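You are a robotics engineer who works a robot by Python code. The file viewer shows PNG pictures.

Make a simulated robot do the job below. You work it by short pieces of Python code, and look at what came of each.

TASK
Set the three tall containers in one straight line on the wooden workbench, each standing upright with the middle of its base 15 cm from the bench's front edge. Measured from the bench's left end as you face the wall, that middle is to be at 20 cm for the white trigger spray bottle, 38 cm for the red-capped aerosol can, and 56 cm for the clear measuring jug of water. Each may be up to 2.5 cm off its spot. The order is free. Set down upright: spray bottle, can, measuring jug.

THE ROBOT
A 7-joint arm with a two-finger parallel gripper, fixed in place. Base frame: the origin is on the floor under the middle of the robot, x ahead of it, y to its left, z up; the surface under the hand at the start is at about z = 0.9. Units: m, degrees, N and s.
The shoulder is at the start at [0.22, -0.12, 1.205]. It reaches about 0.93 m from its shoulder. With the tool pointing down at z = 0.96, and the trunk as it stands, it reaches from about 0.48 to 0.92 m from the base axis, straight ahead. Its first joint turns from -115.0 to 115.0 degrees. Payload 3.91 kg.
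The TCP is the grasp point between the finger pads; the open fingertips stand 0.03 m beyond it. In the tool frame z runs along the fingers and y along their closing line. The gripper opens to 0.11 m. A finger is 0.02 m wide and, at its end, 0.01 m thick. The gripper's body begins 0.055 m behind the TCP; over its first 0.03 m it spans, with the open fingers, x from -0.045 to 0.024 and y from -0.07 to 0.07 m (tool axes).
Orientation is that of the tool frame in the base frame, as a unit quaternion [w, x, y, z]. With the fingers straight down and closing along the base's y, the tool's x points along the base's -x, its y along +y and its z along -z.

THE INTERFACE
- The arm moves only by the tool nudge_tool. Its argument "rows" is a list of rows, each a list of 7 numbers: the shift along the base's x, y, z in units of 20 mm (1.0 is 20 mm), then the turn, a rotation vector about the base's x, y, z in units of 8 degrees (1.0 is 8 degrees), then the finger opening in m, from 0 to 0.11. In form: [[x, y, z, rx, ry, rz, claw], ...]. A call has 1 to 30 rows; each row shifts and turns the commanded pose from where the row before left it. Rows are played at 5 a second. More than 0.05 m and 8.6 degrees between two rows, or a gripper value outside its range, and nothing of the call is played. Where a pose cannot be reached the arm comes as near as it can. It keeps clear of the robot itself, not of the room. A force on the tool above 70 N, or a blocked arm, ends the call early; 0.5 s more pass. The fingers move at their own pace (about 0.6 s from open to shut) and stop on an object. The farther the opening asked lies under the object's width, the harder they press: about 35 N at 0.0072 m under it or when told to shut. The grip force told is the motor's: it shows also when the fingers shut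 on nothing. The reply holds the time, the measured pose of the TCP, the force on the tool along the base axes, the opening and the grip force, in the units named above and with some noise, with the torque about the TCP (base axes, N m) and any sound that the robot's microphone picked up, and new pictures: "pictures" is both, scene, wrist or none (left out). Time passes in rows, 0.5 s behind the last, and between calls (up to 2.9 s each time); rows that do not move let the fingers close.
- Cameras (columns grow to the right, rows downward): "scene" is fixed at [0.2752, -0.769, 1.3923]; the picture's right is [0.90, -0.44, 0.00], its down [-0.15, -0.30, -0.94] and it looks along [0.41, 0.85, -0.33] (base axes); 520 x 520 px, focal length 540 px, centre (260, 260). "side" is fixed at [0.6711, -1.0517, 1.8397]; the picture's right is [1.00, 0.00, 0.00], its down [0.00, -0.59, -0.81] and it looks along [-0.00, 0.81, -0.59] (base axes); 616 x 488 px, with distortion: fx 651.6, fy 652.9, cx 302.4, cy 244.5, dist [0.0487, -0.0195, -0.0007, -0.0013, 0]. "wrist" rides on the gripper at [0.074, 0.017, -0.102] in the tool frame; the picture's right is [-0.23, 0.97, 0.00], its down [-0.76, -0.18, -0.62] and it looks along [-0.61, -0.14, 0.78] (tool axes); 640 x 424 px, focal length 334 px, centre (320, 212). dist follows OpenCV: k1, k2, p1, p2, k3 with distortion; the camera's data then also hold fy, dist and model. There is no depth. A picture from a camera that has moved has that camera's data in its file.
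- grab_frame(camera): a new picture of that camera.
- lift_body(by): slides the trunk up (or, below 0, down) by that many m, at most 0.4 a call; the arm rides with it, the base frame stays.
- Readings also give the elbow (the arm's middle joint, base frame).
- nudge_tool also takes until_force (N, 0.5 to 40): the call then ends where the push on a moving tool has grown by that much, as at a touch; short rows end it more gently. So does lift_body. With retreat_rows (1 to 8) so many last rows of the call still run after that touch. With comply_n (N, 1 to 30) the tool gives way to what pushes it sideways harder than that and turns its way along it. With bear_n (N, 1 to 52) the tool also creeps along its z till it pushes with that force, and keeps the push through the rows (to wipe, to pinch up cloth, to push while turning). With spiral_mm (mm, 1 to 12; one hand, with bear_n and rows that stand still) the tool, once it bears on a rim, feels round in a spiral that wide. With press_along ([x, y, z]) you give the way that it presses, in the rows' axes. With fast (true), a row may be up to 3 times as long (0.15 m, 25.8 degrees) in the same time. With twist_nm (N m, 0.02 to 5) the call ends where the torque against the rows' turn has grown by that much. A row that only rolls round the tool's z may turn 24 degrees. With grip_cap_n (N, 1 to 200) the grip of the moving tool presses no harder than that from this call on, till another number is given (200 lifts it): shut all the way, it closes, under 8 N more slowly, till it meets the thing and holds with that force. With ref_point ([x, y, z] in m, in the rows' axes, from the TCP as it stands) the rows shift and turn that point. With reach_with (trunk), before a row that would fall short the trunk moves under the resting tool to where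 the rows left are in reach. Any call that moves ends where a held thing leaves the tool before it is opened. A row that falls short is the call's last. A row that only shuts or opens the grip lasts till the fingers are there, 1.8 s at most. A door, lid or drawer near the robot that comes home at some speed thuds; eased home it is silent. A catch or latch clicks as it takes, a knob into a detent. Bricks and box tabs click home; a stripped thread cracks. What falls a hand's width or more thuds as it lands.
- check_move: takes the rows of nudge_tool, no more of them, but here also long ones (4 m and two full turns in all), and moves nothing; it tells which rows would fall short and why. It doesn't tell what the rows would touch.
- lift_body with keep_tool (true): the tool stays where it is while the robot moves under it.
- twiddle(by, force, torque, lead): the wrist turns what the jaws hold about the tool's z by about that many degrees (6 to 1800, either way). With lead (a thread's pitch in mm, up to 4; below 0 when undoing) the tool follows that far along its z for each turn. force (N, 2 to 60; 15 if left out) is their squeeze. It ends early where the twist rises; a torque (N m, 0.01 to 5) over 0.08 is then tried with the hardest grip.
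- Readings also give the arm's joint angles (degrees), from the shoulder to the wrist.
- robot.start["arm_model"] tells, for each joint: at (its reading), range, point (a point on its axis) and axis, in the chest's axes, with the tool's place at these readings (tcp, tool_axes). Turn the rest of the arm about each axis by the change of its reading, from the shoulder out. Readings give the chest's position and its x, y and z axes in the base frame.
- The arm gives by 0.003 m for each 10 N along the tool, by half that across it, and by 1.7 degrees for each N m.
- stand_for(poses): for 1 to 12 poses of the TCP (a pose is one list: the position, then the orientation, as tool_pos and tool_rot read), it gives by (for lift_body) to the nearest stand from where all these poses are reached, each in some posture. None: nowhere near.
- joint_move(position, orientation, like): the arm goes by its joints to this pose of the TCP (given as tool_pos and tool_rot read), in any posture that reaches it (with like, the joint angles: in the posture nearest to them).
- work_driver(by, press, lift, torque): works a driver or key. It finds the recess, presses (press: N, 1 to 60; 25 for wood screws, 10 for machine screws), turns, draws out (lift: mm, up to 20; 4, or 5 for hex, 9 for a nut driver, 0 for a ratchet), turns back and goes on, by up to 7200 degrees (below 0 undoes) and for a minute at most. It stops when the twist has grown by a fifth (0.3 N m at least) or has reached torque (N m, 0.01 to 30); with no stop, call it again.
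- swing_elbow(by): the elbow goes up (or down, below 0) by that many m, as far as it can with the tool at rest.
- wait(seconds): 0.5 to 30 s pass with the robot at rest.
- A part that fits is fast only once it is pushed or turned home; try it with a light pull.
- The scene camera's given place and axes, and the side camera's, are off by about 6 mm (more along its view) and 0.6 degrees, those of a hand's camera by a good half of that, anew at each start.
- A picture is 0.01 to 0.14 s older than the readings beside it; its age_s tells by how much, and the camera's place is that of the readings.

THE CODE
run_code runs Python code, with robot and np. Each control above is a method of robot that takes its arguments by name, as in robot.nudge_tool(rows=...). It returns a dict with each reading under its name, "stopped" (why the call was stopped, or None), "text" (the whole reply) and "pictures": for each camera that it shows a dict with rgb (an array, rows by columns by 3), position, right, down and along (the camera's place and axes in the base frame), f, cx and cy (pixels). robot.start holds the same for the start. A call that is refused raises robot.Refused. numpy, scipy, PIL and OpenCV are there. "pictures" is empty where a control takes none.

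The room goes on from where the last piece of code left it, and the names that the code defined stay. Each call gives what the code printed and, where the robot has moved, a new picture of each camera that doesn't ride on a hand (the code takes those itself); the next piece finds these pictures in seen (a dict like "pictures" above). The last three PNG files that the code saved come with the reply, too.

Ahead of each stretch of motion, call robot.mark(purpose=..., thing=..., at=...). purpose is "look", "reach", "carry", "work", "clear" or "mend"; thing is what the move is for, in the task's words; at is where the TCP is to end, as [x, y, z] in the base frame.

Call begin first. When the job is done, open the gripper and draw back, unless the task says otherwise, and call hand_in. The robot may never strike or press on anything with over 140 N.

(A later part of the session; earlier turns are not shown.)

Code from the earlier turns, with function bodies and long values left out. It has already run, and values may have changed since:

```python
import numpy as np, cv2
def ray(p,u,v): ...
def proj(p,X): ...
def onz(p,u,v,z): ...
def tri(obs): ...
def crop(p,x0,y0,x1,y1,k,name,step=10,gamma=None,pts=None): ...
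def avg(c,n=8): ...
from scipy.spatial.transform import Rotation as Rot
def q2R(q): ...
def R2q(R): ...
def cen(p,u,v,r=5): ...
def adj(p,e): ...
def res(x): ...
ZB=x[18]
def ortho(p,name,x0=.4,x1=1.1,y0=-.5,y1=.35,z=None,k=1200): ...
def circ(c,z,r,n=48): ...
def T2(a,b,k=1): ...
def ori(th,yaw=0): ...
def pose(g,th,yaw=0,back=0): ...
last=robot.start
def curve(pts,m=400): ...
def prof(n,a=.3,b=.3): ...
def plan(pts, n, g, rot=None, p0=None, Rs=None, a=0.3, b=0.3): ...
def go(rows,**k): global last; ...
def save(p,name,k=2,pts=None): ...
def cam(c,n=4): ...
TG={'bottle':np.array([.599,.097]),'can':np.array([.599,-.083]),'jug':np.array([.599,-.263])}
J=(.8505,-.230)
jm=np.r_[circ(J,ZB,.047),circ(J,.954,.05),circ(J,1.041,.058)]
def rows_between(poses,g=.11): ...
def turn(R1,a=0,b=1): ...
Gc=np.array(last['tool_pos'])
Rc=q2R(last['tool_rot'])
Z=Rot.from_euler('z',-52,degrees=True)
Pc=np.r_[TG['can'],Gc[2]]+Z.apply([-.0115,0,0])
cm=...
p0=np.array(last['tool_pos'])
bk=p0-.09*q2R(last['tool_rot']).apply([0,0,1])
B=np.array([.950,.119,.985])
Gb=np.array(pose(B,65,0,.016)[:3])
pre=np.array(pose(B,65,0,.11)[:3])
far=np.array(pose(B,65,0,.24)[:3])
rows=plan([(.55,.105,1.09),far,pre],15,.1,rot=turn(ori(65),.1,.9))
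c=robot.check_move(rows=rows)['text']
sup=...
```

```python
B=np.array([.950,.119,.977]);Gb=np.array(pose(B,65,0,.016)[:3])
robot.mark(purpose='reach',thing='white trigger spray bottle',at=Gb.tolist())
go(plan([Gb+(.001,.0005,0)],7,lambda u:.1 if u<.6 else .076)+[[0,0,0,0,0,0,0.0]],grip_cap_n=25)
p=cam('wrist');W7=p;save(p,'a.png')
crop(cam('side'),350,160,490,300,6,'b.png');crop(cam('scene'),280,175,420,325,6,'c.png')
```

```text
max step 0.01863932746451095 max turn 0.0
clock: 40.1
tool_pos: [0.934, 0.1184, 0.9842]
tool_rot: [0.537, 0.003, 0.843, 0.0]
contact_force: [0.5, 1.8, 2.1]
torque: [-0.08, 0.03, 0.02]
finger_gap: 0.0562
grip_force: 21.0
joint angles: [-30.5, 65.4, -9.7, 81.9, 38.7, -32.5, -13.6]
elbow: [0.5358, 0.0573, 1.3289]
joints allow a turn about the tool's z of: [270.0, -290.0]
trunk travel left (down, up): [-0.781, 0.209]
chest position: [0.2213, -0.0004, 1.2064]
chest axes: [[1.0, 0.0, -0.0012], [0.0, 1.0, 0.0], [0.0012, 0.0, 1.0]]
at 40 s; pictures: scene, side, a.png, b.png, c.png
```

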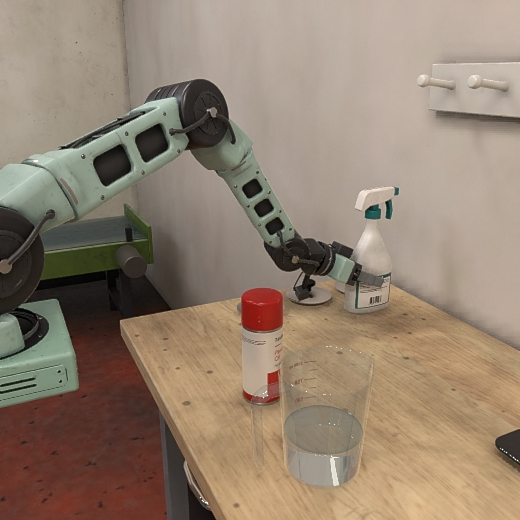

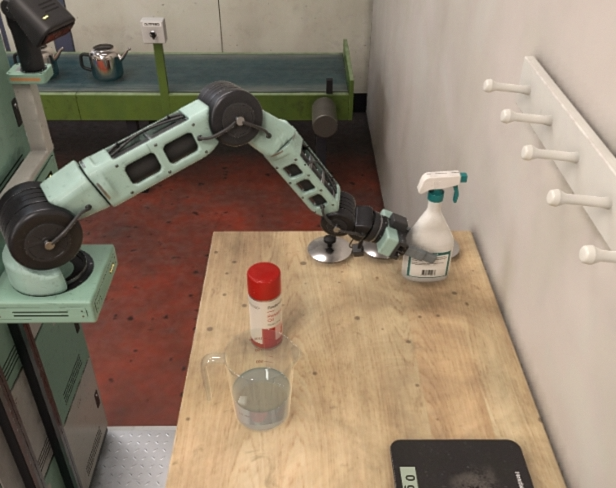

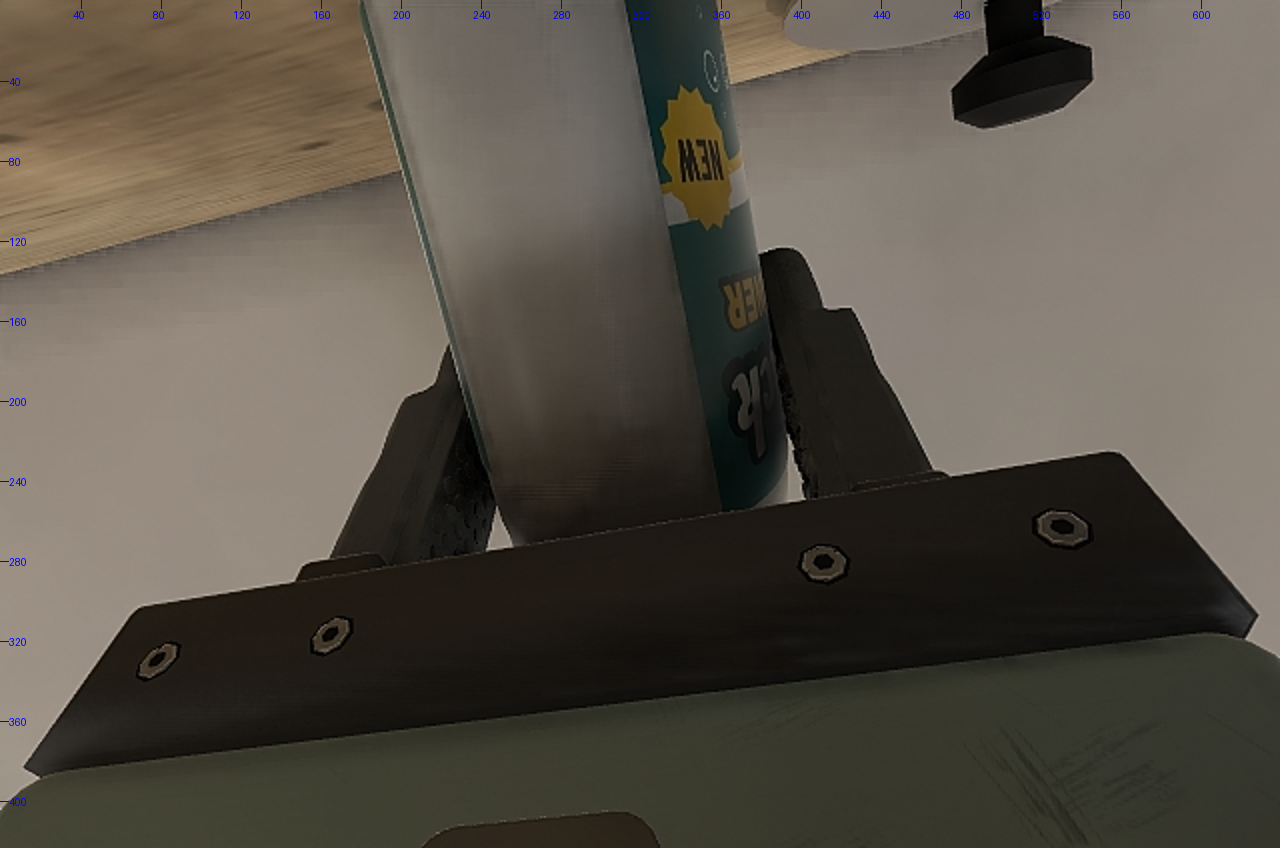

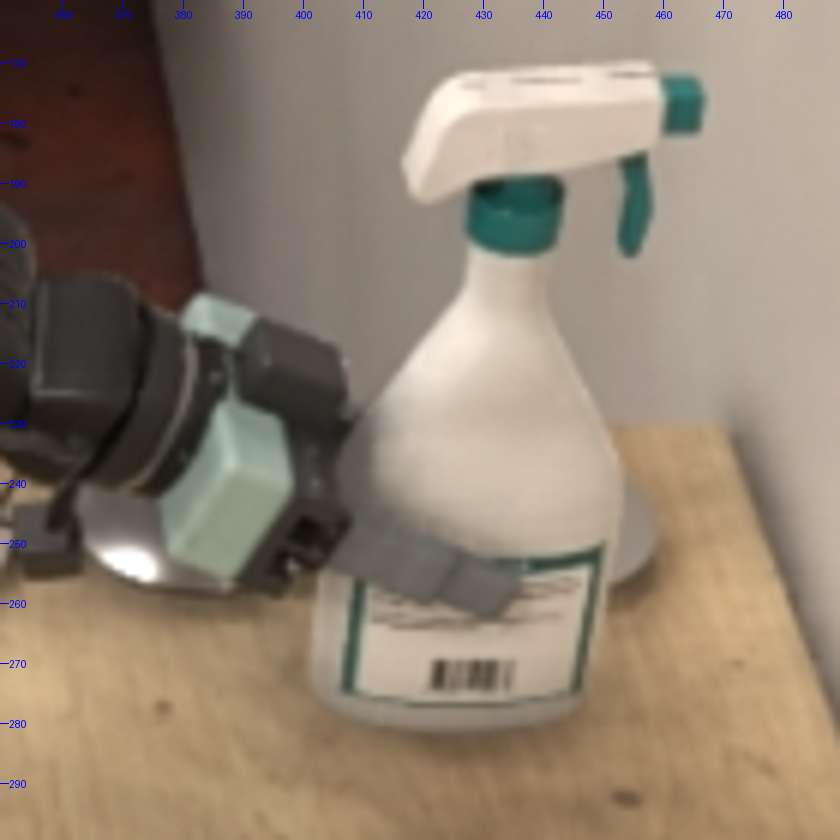

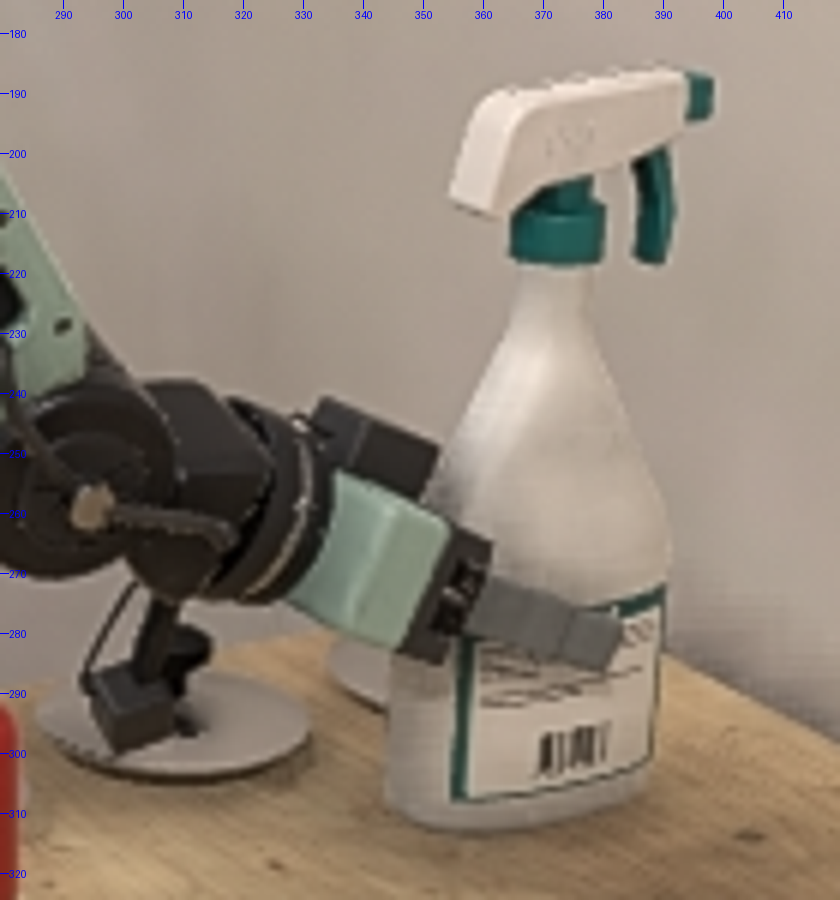

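```python
Gb=np.array(last['tool_pos']);Rb=q2R(last['tool_rot']);Z=Rot.from_euler('z',-18,degrees=True)
Pb=np.r_[TG['bottle'],Gb[2]]+Z.apply([-.0165,0,0]);print(Pb)
rows=plan([Gb+(0,0,.045),Gb+(-.08,-.012,.055),Pb+(.09,-.005,.055),Pb+(0,0,.045),Pb+(0,0,.008)],20,0.0,rot=turn(Z*Rb,.35,.9))
bkv=(Z*Rb).apply([0,0,-.115])
c=robot.check_move(rows=rows+[[0,0,-.4,0,0,0,0],[*map(float,bkv/.02),0,0,0,.1]])['text'];print(c)
if c.startswith('every'):
    robot.mark(purpose='carry',thing='white trigger spray bottle',at=Pb.tolist())
    go(rows,grip_cap_n=30)
    dz=last['tool_pos'][2]-Gb[2]
    bm=np.r_[sup(TG['bottle'],ZB,b=.028,yaw=-18),circ(TG['bottle'],1.105,.017)]
    p=cam('wrist');save(p,'a.png')
    p=cam('side');crop(p,190,160,330,310,6,'b.png',pts=proj(p,bm+(0,0,dz)));p=cam('scene');crop(p,140,180,290,360,5,'c.png',pts=proj(p,bm+(0,0,dz)))
```

```text
[0.5833 0.1021 0.9842]
max step 0.02774266263294711 max turn 2.7663782656513427
every row is in reach
clock: 44.6
tool_pos: [0.5848, 0.1003, 0.9929]
tool_rot: [0.532, 0.131, 0.832, -0.084]
contact_force: [-0.1, 0.7, -7.2]
torque: [0.05, 0.13, -0.04]
finger_gap: 0.056
grip_force: 28.1
joint angles: [-55.1, 50.5, 1.3, 133.3, 72.4, -67.3, 3.7]
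elbow: [0.401, 0.1445, 1.421]
joints allow a turn about the tool's z of: [190.0, -180.0]
trunk travel left (down, up): [-0.781, 0.209]
chest position: [0.2211, -0.0003, 1.2064]
chest axes: [[1.0, 0.0, -0.001], [0.0, 1.0, -0.0001], [0.001, 0.0001, 1.0]]
at 45 s; pictures: scene, side, a.png, b.png, c.png
```

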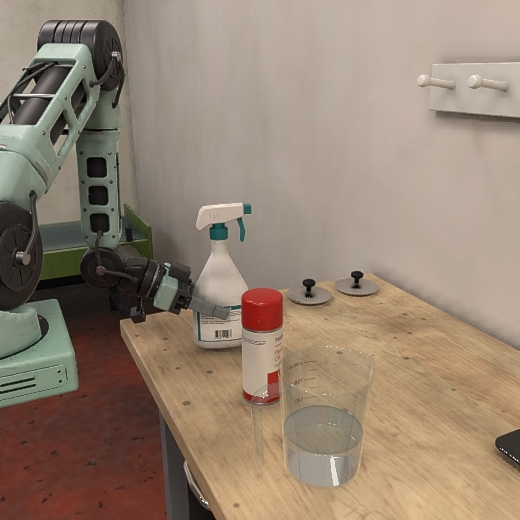

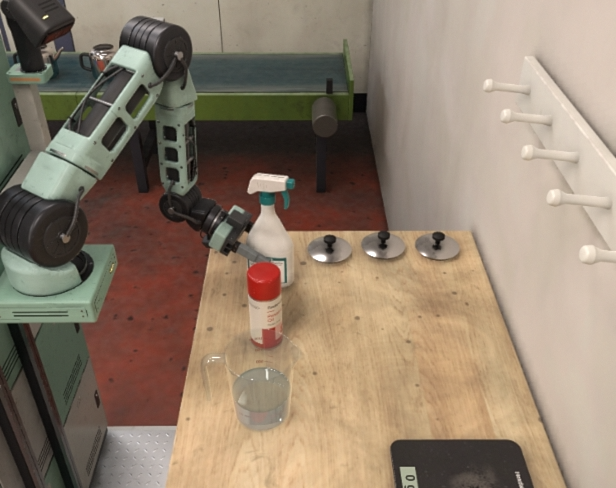

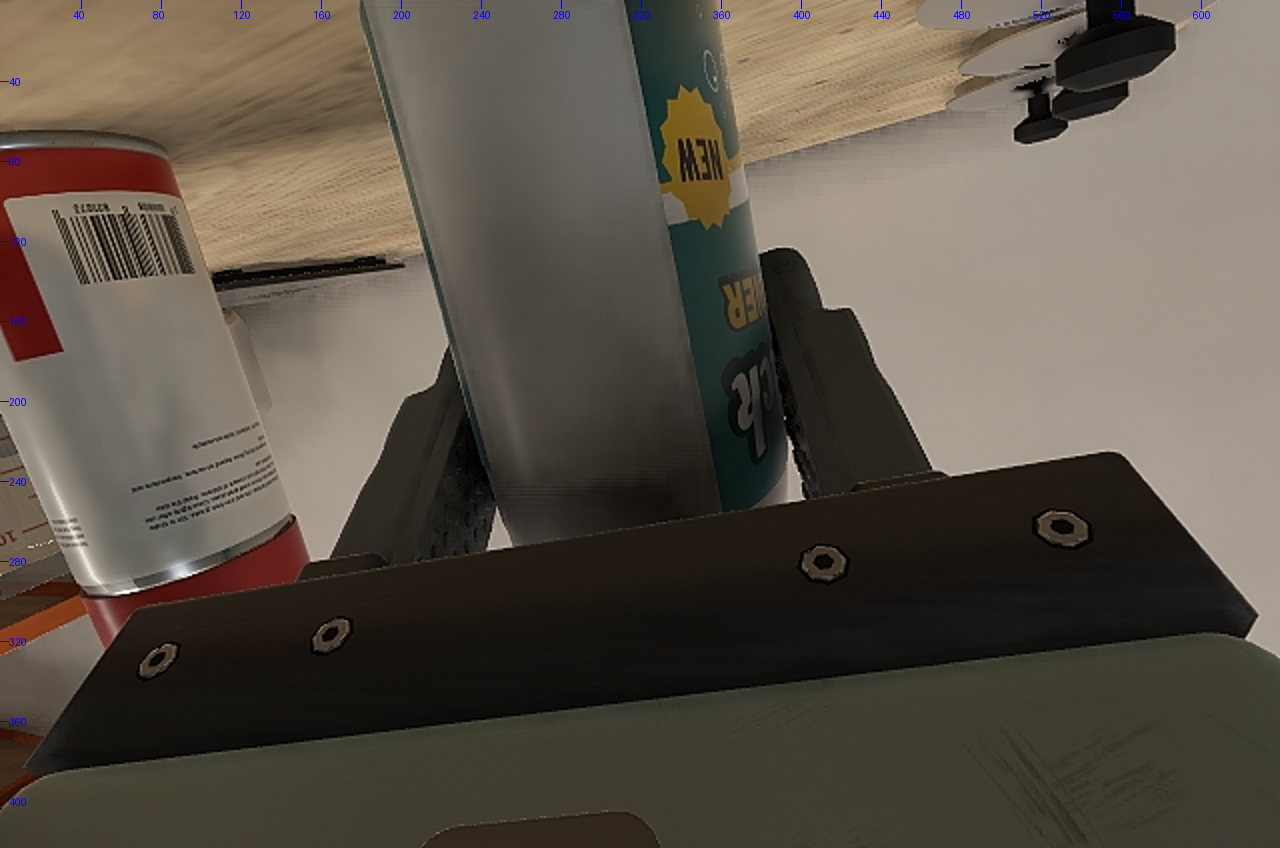

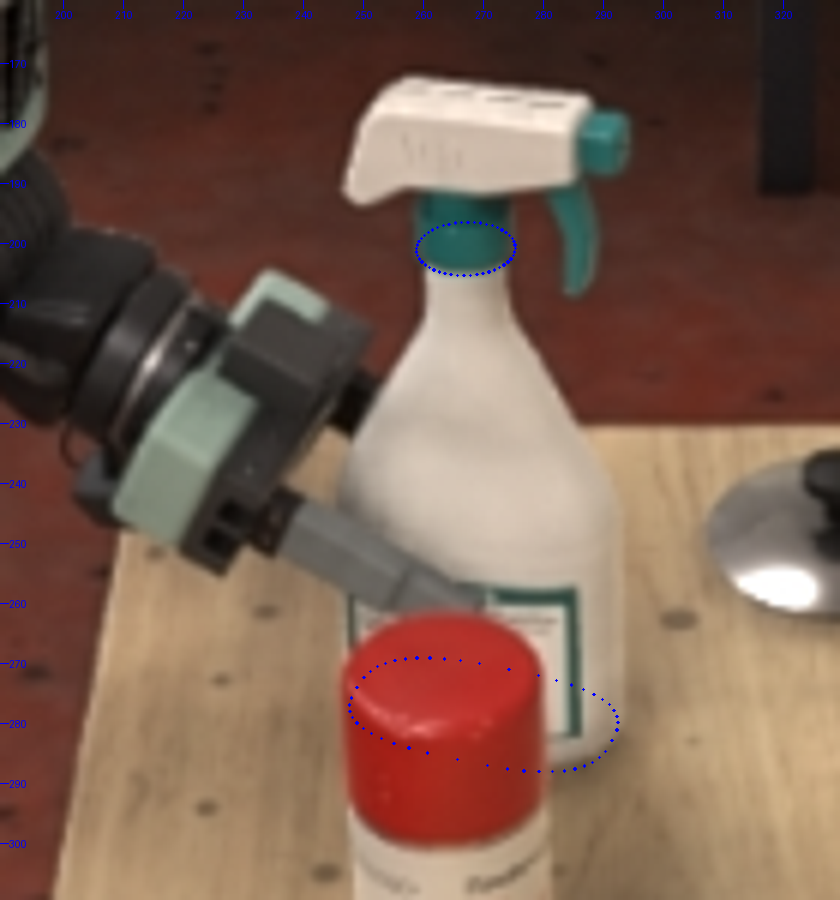

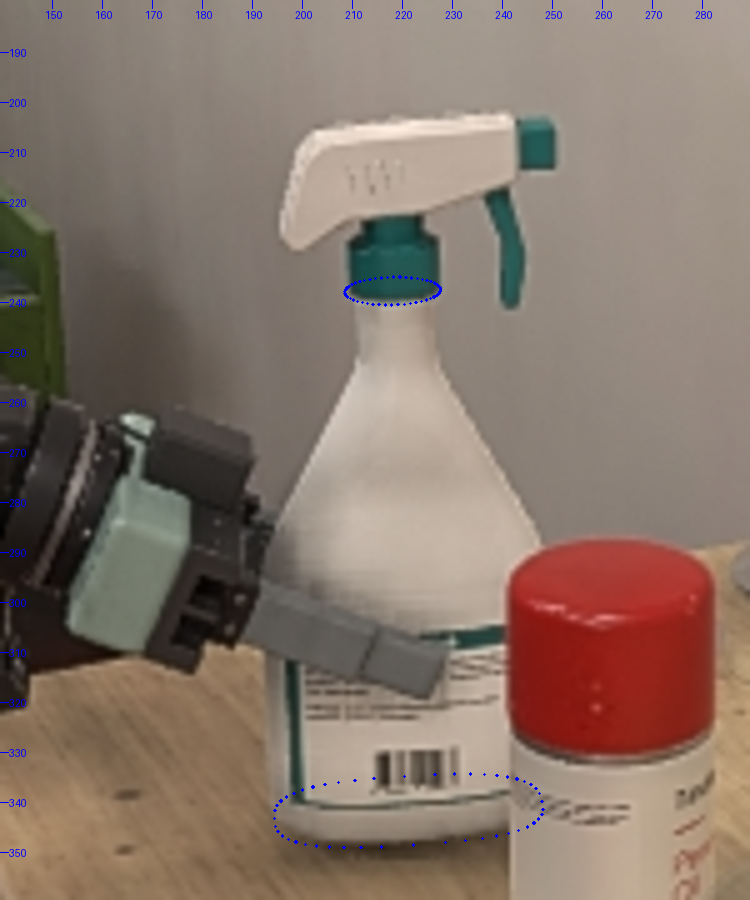

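```python
go([[0,0,-.15,0,0,0,0.0]]*2+[[0,0,-.06,0,0,0,0.0]]*6,until_force=9)
Rn=q2R(last['tool_rot'])
for b,dy,dz in((.115,0,0),(.14,0,0),(.14,.02,.02),(.15,.025,.03)):
    print(b,dy,dz,robot.check_move(rows=[[*map(float,Rn.apply([0,0,-.1])/.02),0,0,0,.1],[*map(float,(Rn.apply([0,0,.1-b])+(0,dy,dz))/.02),0,0,0,.1]])['text'])
```

```text
clock: 46.5
tool_pos: [0.5834, 0.1041, 0.9844]
tool_rot: [0.533, 0.131, 0.831, -0.085]
contact_force: [0.0, -0.3, -5.1]
torque: [-0.05, 0.01, -0.05]
finger_gap: 0.056
grip_force: 27.8
joint angles: [-55.2, 52.2, 1.3, 132.5, 72.3, -67.7, 4.4]
elbow: [0.405, 0.1493, 1.4102]
joints allow a turn about the tool's z of: [190.0, -180.0]
trunk travel left (down, up): [-0.781, 0.209]
chest position: [0.221, -0.0003, 1.2063]
chest axes: [[1.0, 0.0, -0.0009], [0.0, 1.0, 0.0], [0.0009, 0.0, 1.0]]
stopped in row 7: the force on the tool changed by as much as was asked; the commanded pose now lies on the row's line, as far along as the tool got
0.115 0 0 every row is in reach
0.14 0 0 every row is in reach
0.14 0.02 0.02 every row is in reach
0.15 0.025 0.03 every row is in reach
at 47 s; pictures: scene, side
```

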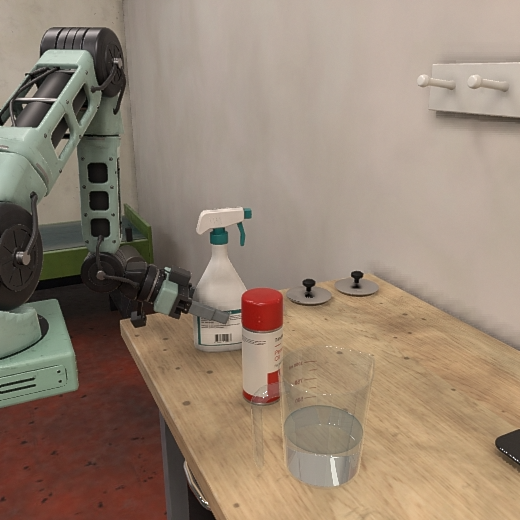

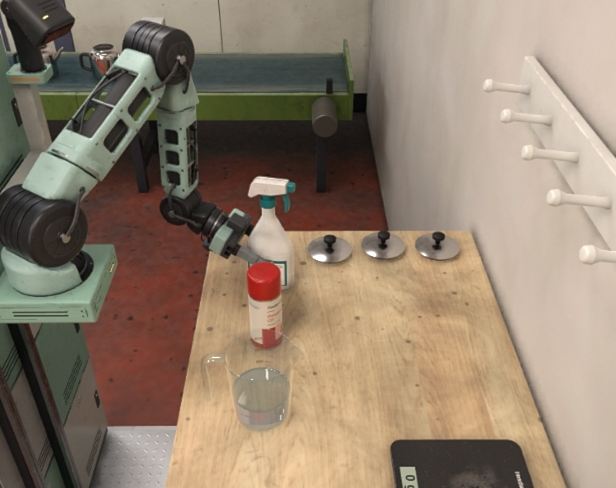

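```python
go([[0,0,-.04,0,0,0,0.0]])
p0=np.array(last['tool_pos']);Rn=q2R(last['tool_rot'])
end=p0+Rn.apply([0,0,-.165])+(0,.03,.05)
rows=[[0,0,0,0,0,0,.1]]+plan([p0+Rn.apply([0,0,-.06]),p0+Rn.apply([0,0,-.125]),end],9,.1)
c=robot.check_move(rows=rows)['text'];print(c)
if c.startswith('every'):
    robot.mark(purpose='clear',thing='white trigger spray bottle',at=end.tolist())
    go(rows)
    allm=np.r_[bm,cm,jm+np.r_[TG['jug']-np.array(J),0]]
    p=cam('wrist');save(p,'a.png',pts=proj(p,allm))
    p=cam('side');crop(p,160,160,360,450,4,'b.png',step=20,pts=proj(p,allm));p=cam('scene');crop(p,110,190,400,510,4,'c.png',step=20,pts=proj(p,allm))
```

```text
clock: 47.0
tool_pos: [0.5832, 0.1038, 0.9844]
tool_rot: [0.534, 0.131, 0.831, -0.084]
contact_force: [0.7, 0.6, -1.9]
torque: [0.0, 0.04, -0.01]
finger_gap: 0.056
grip_force: 27.9
joint angles: [-55.2, 52.2, 1.3, 132.6, 72.0, -67.8, 4.8]
elbow: [0.4049, 0.1456, 1.408]
joints allow a turn about the tool's z of: [190.0, -180.0]
trunk travel left (down, up): [-0.781, 0.209]
chest position: [0.221, -0.0003, 1.2065]
chest axes: [[1.0, 0.0, -0.0009], [0.0, 1.0, -0.0001], [0.0009, 0.0001, 1.0]]
max step 0.03129502116648149 max turn 0.0
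every row is in reach
clock: 51.0
tool_pos: [0.4424, 0.1792, 1.1004]
tool_rot: [0.533, 0.13, 0.832, -0.083]
contact_force: [-0.5, 0.2, -0.2]
torque: [0.02, 0.01, 0.01]
finger_gap: 0.1001
grip_force: 0.1
joint angles: [-69.1, 34.0, 16.1, 132.9, 103.4, -77.0, -12.6]
elbow: [0.2977, 0.1124, 1.5006]
joints allow a turn about the tool's z of: [110.0, -160.0]
trunk travel left (down, up): [-0.781, 0.209]
chest position: [0.2206, -0.0003, 1.2065]
chest axes: [[1.0, 0.0, -0.0006], [0.0, 1.0, -0.0001], [0.0006, 0.0001, 1.0]]
at 51 s; pictures: scene, side, a.png, b.png, c.png
```

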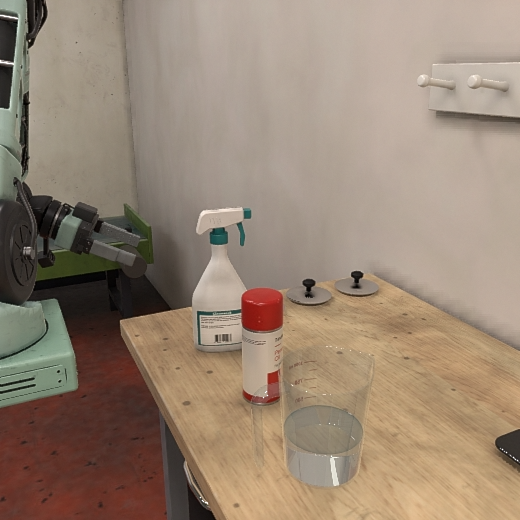

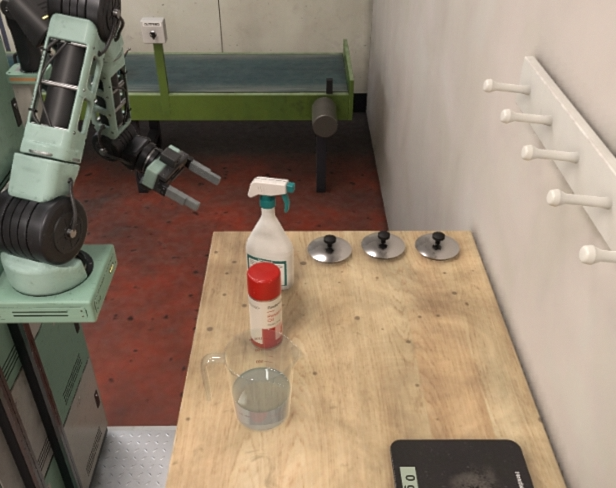

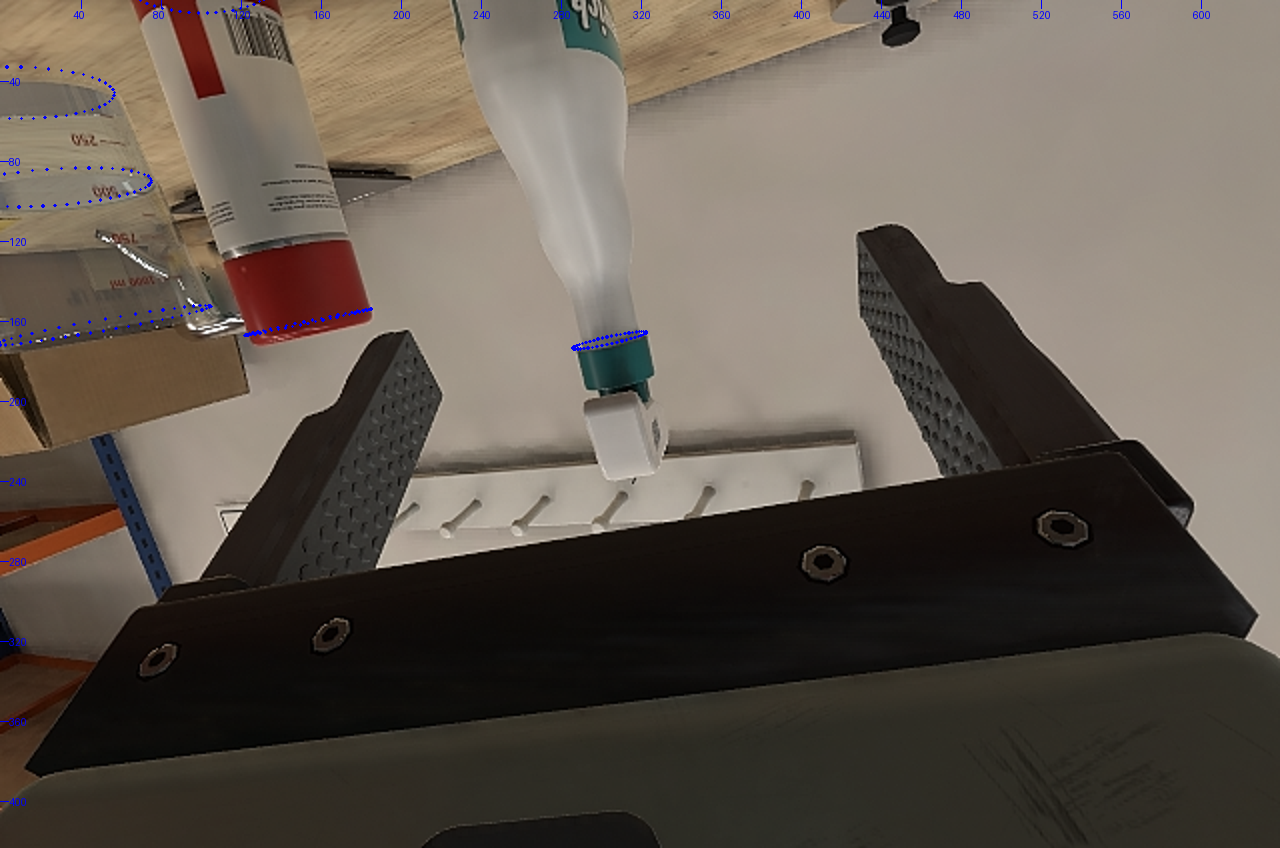

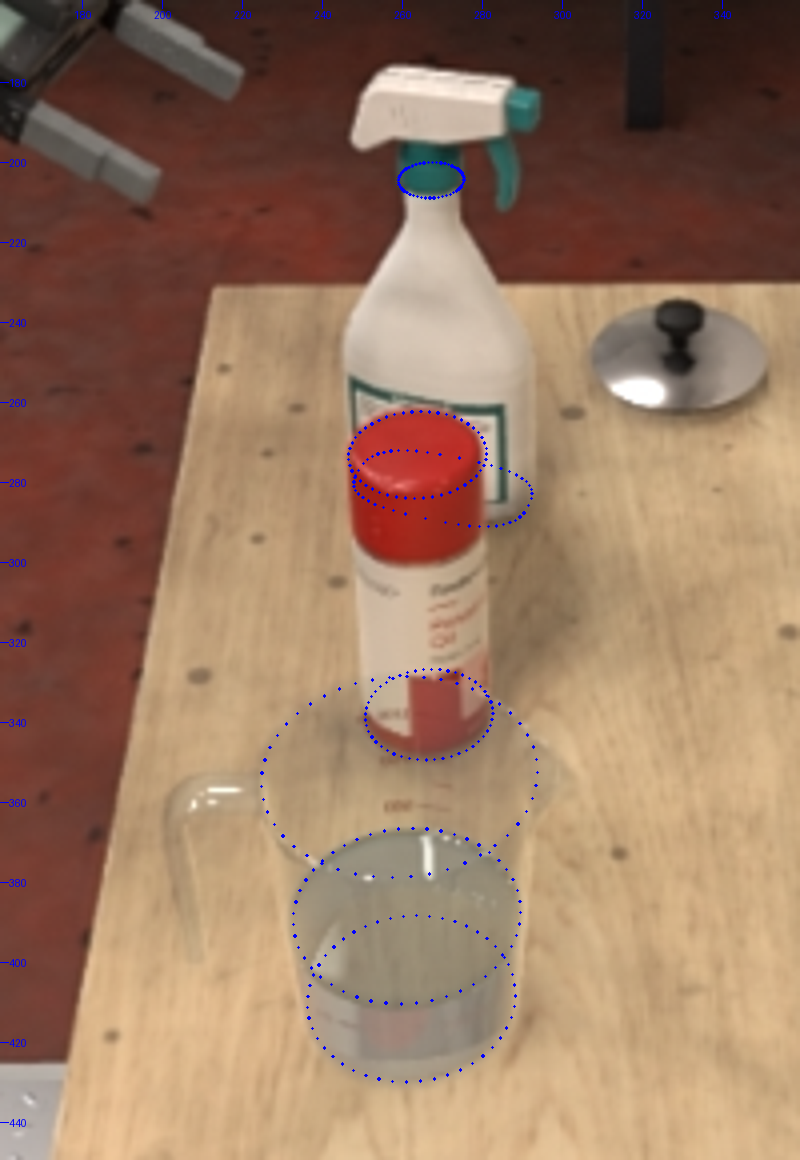

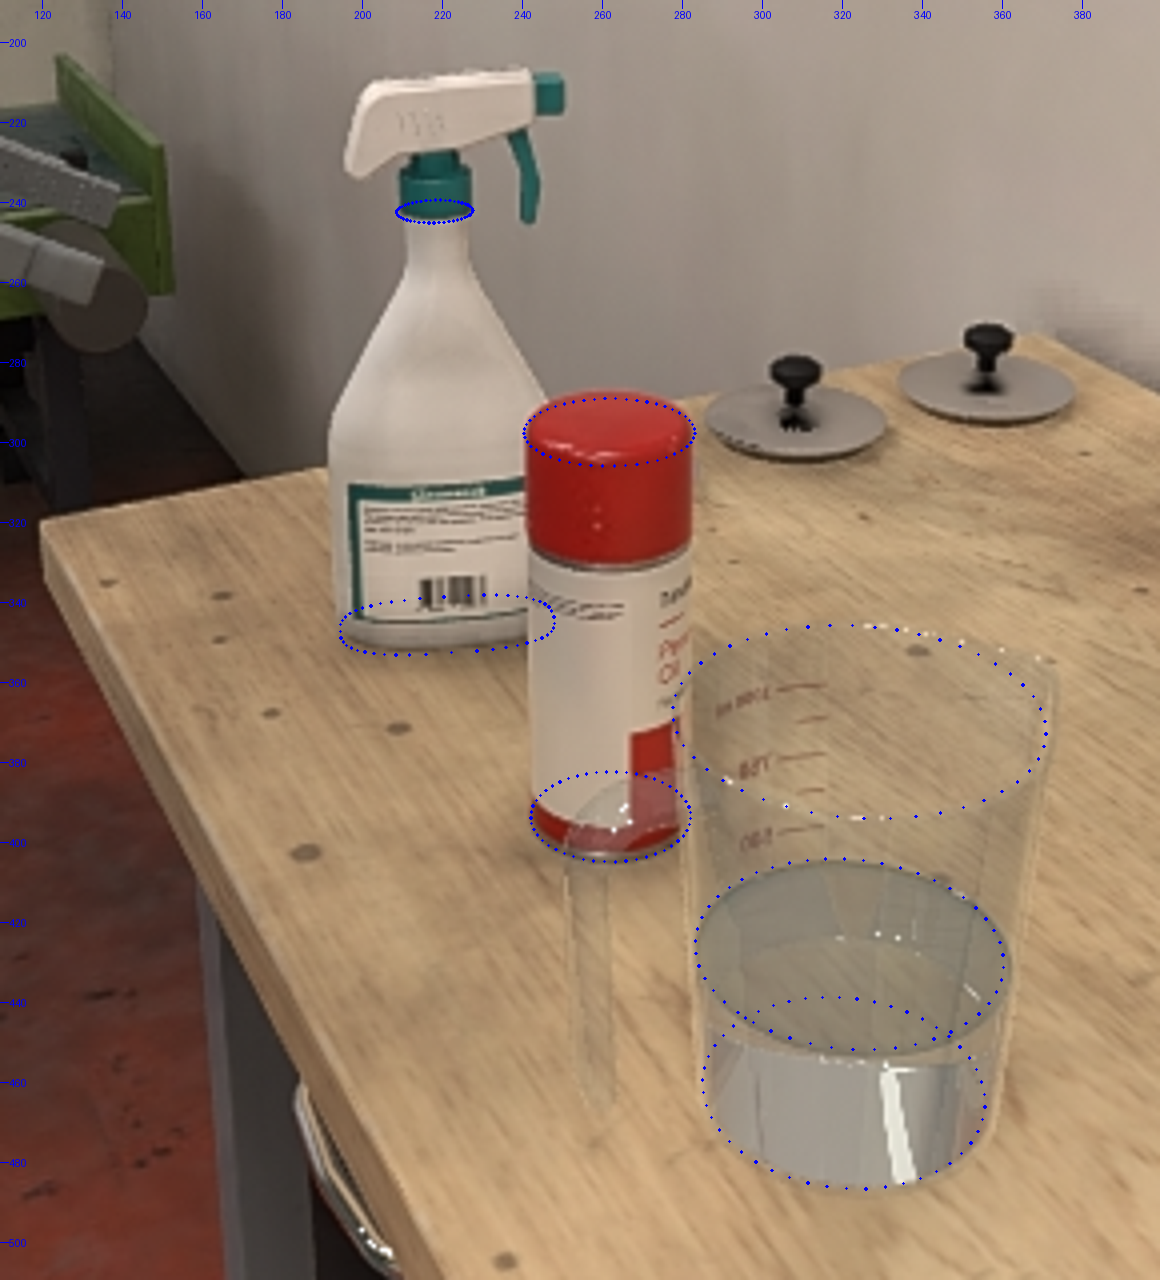

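Request:
hand_in()

```text
Handed in.
```

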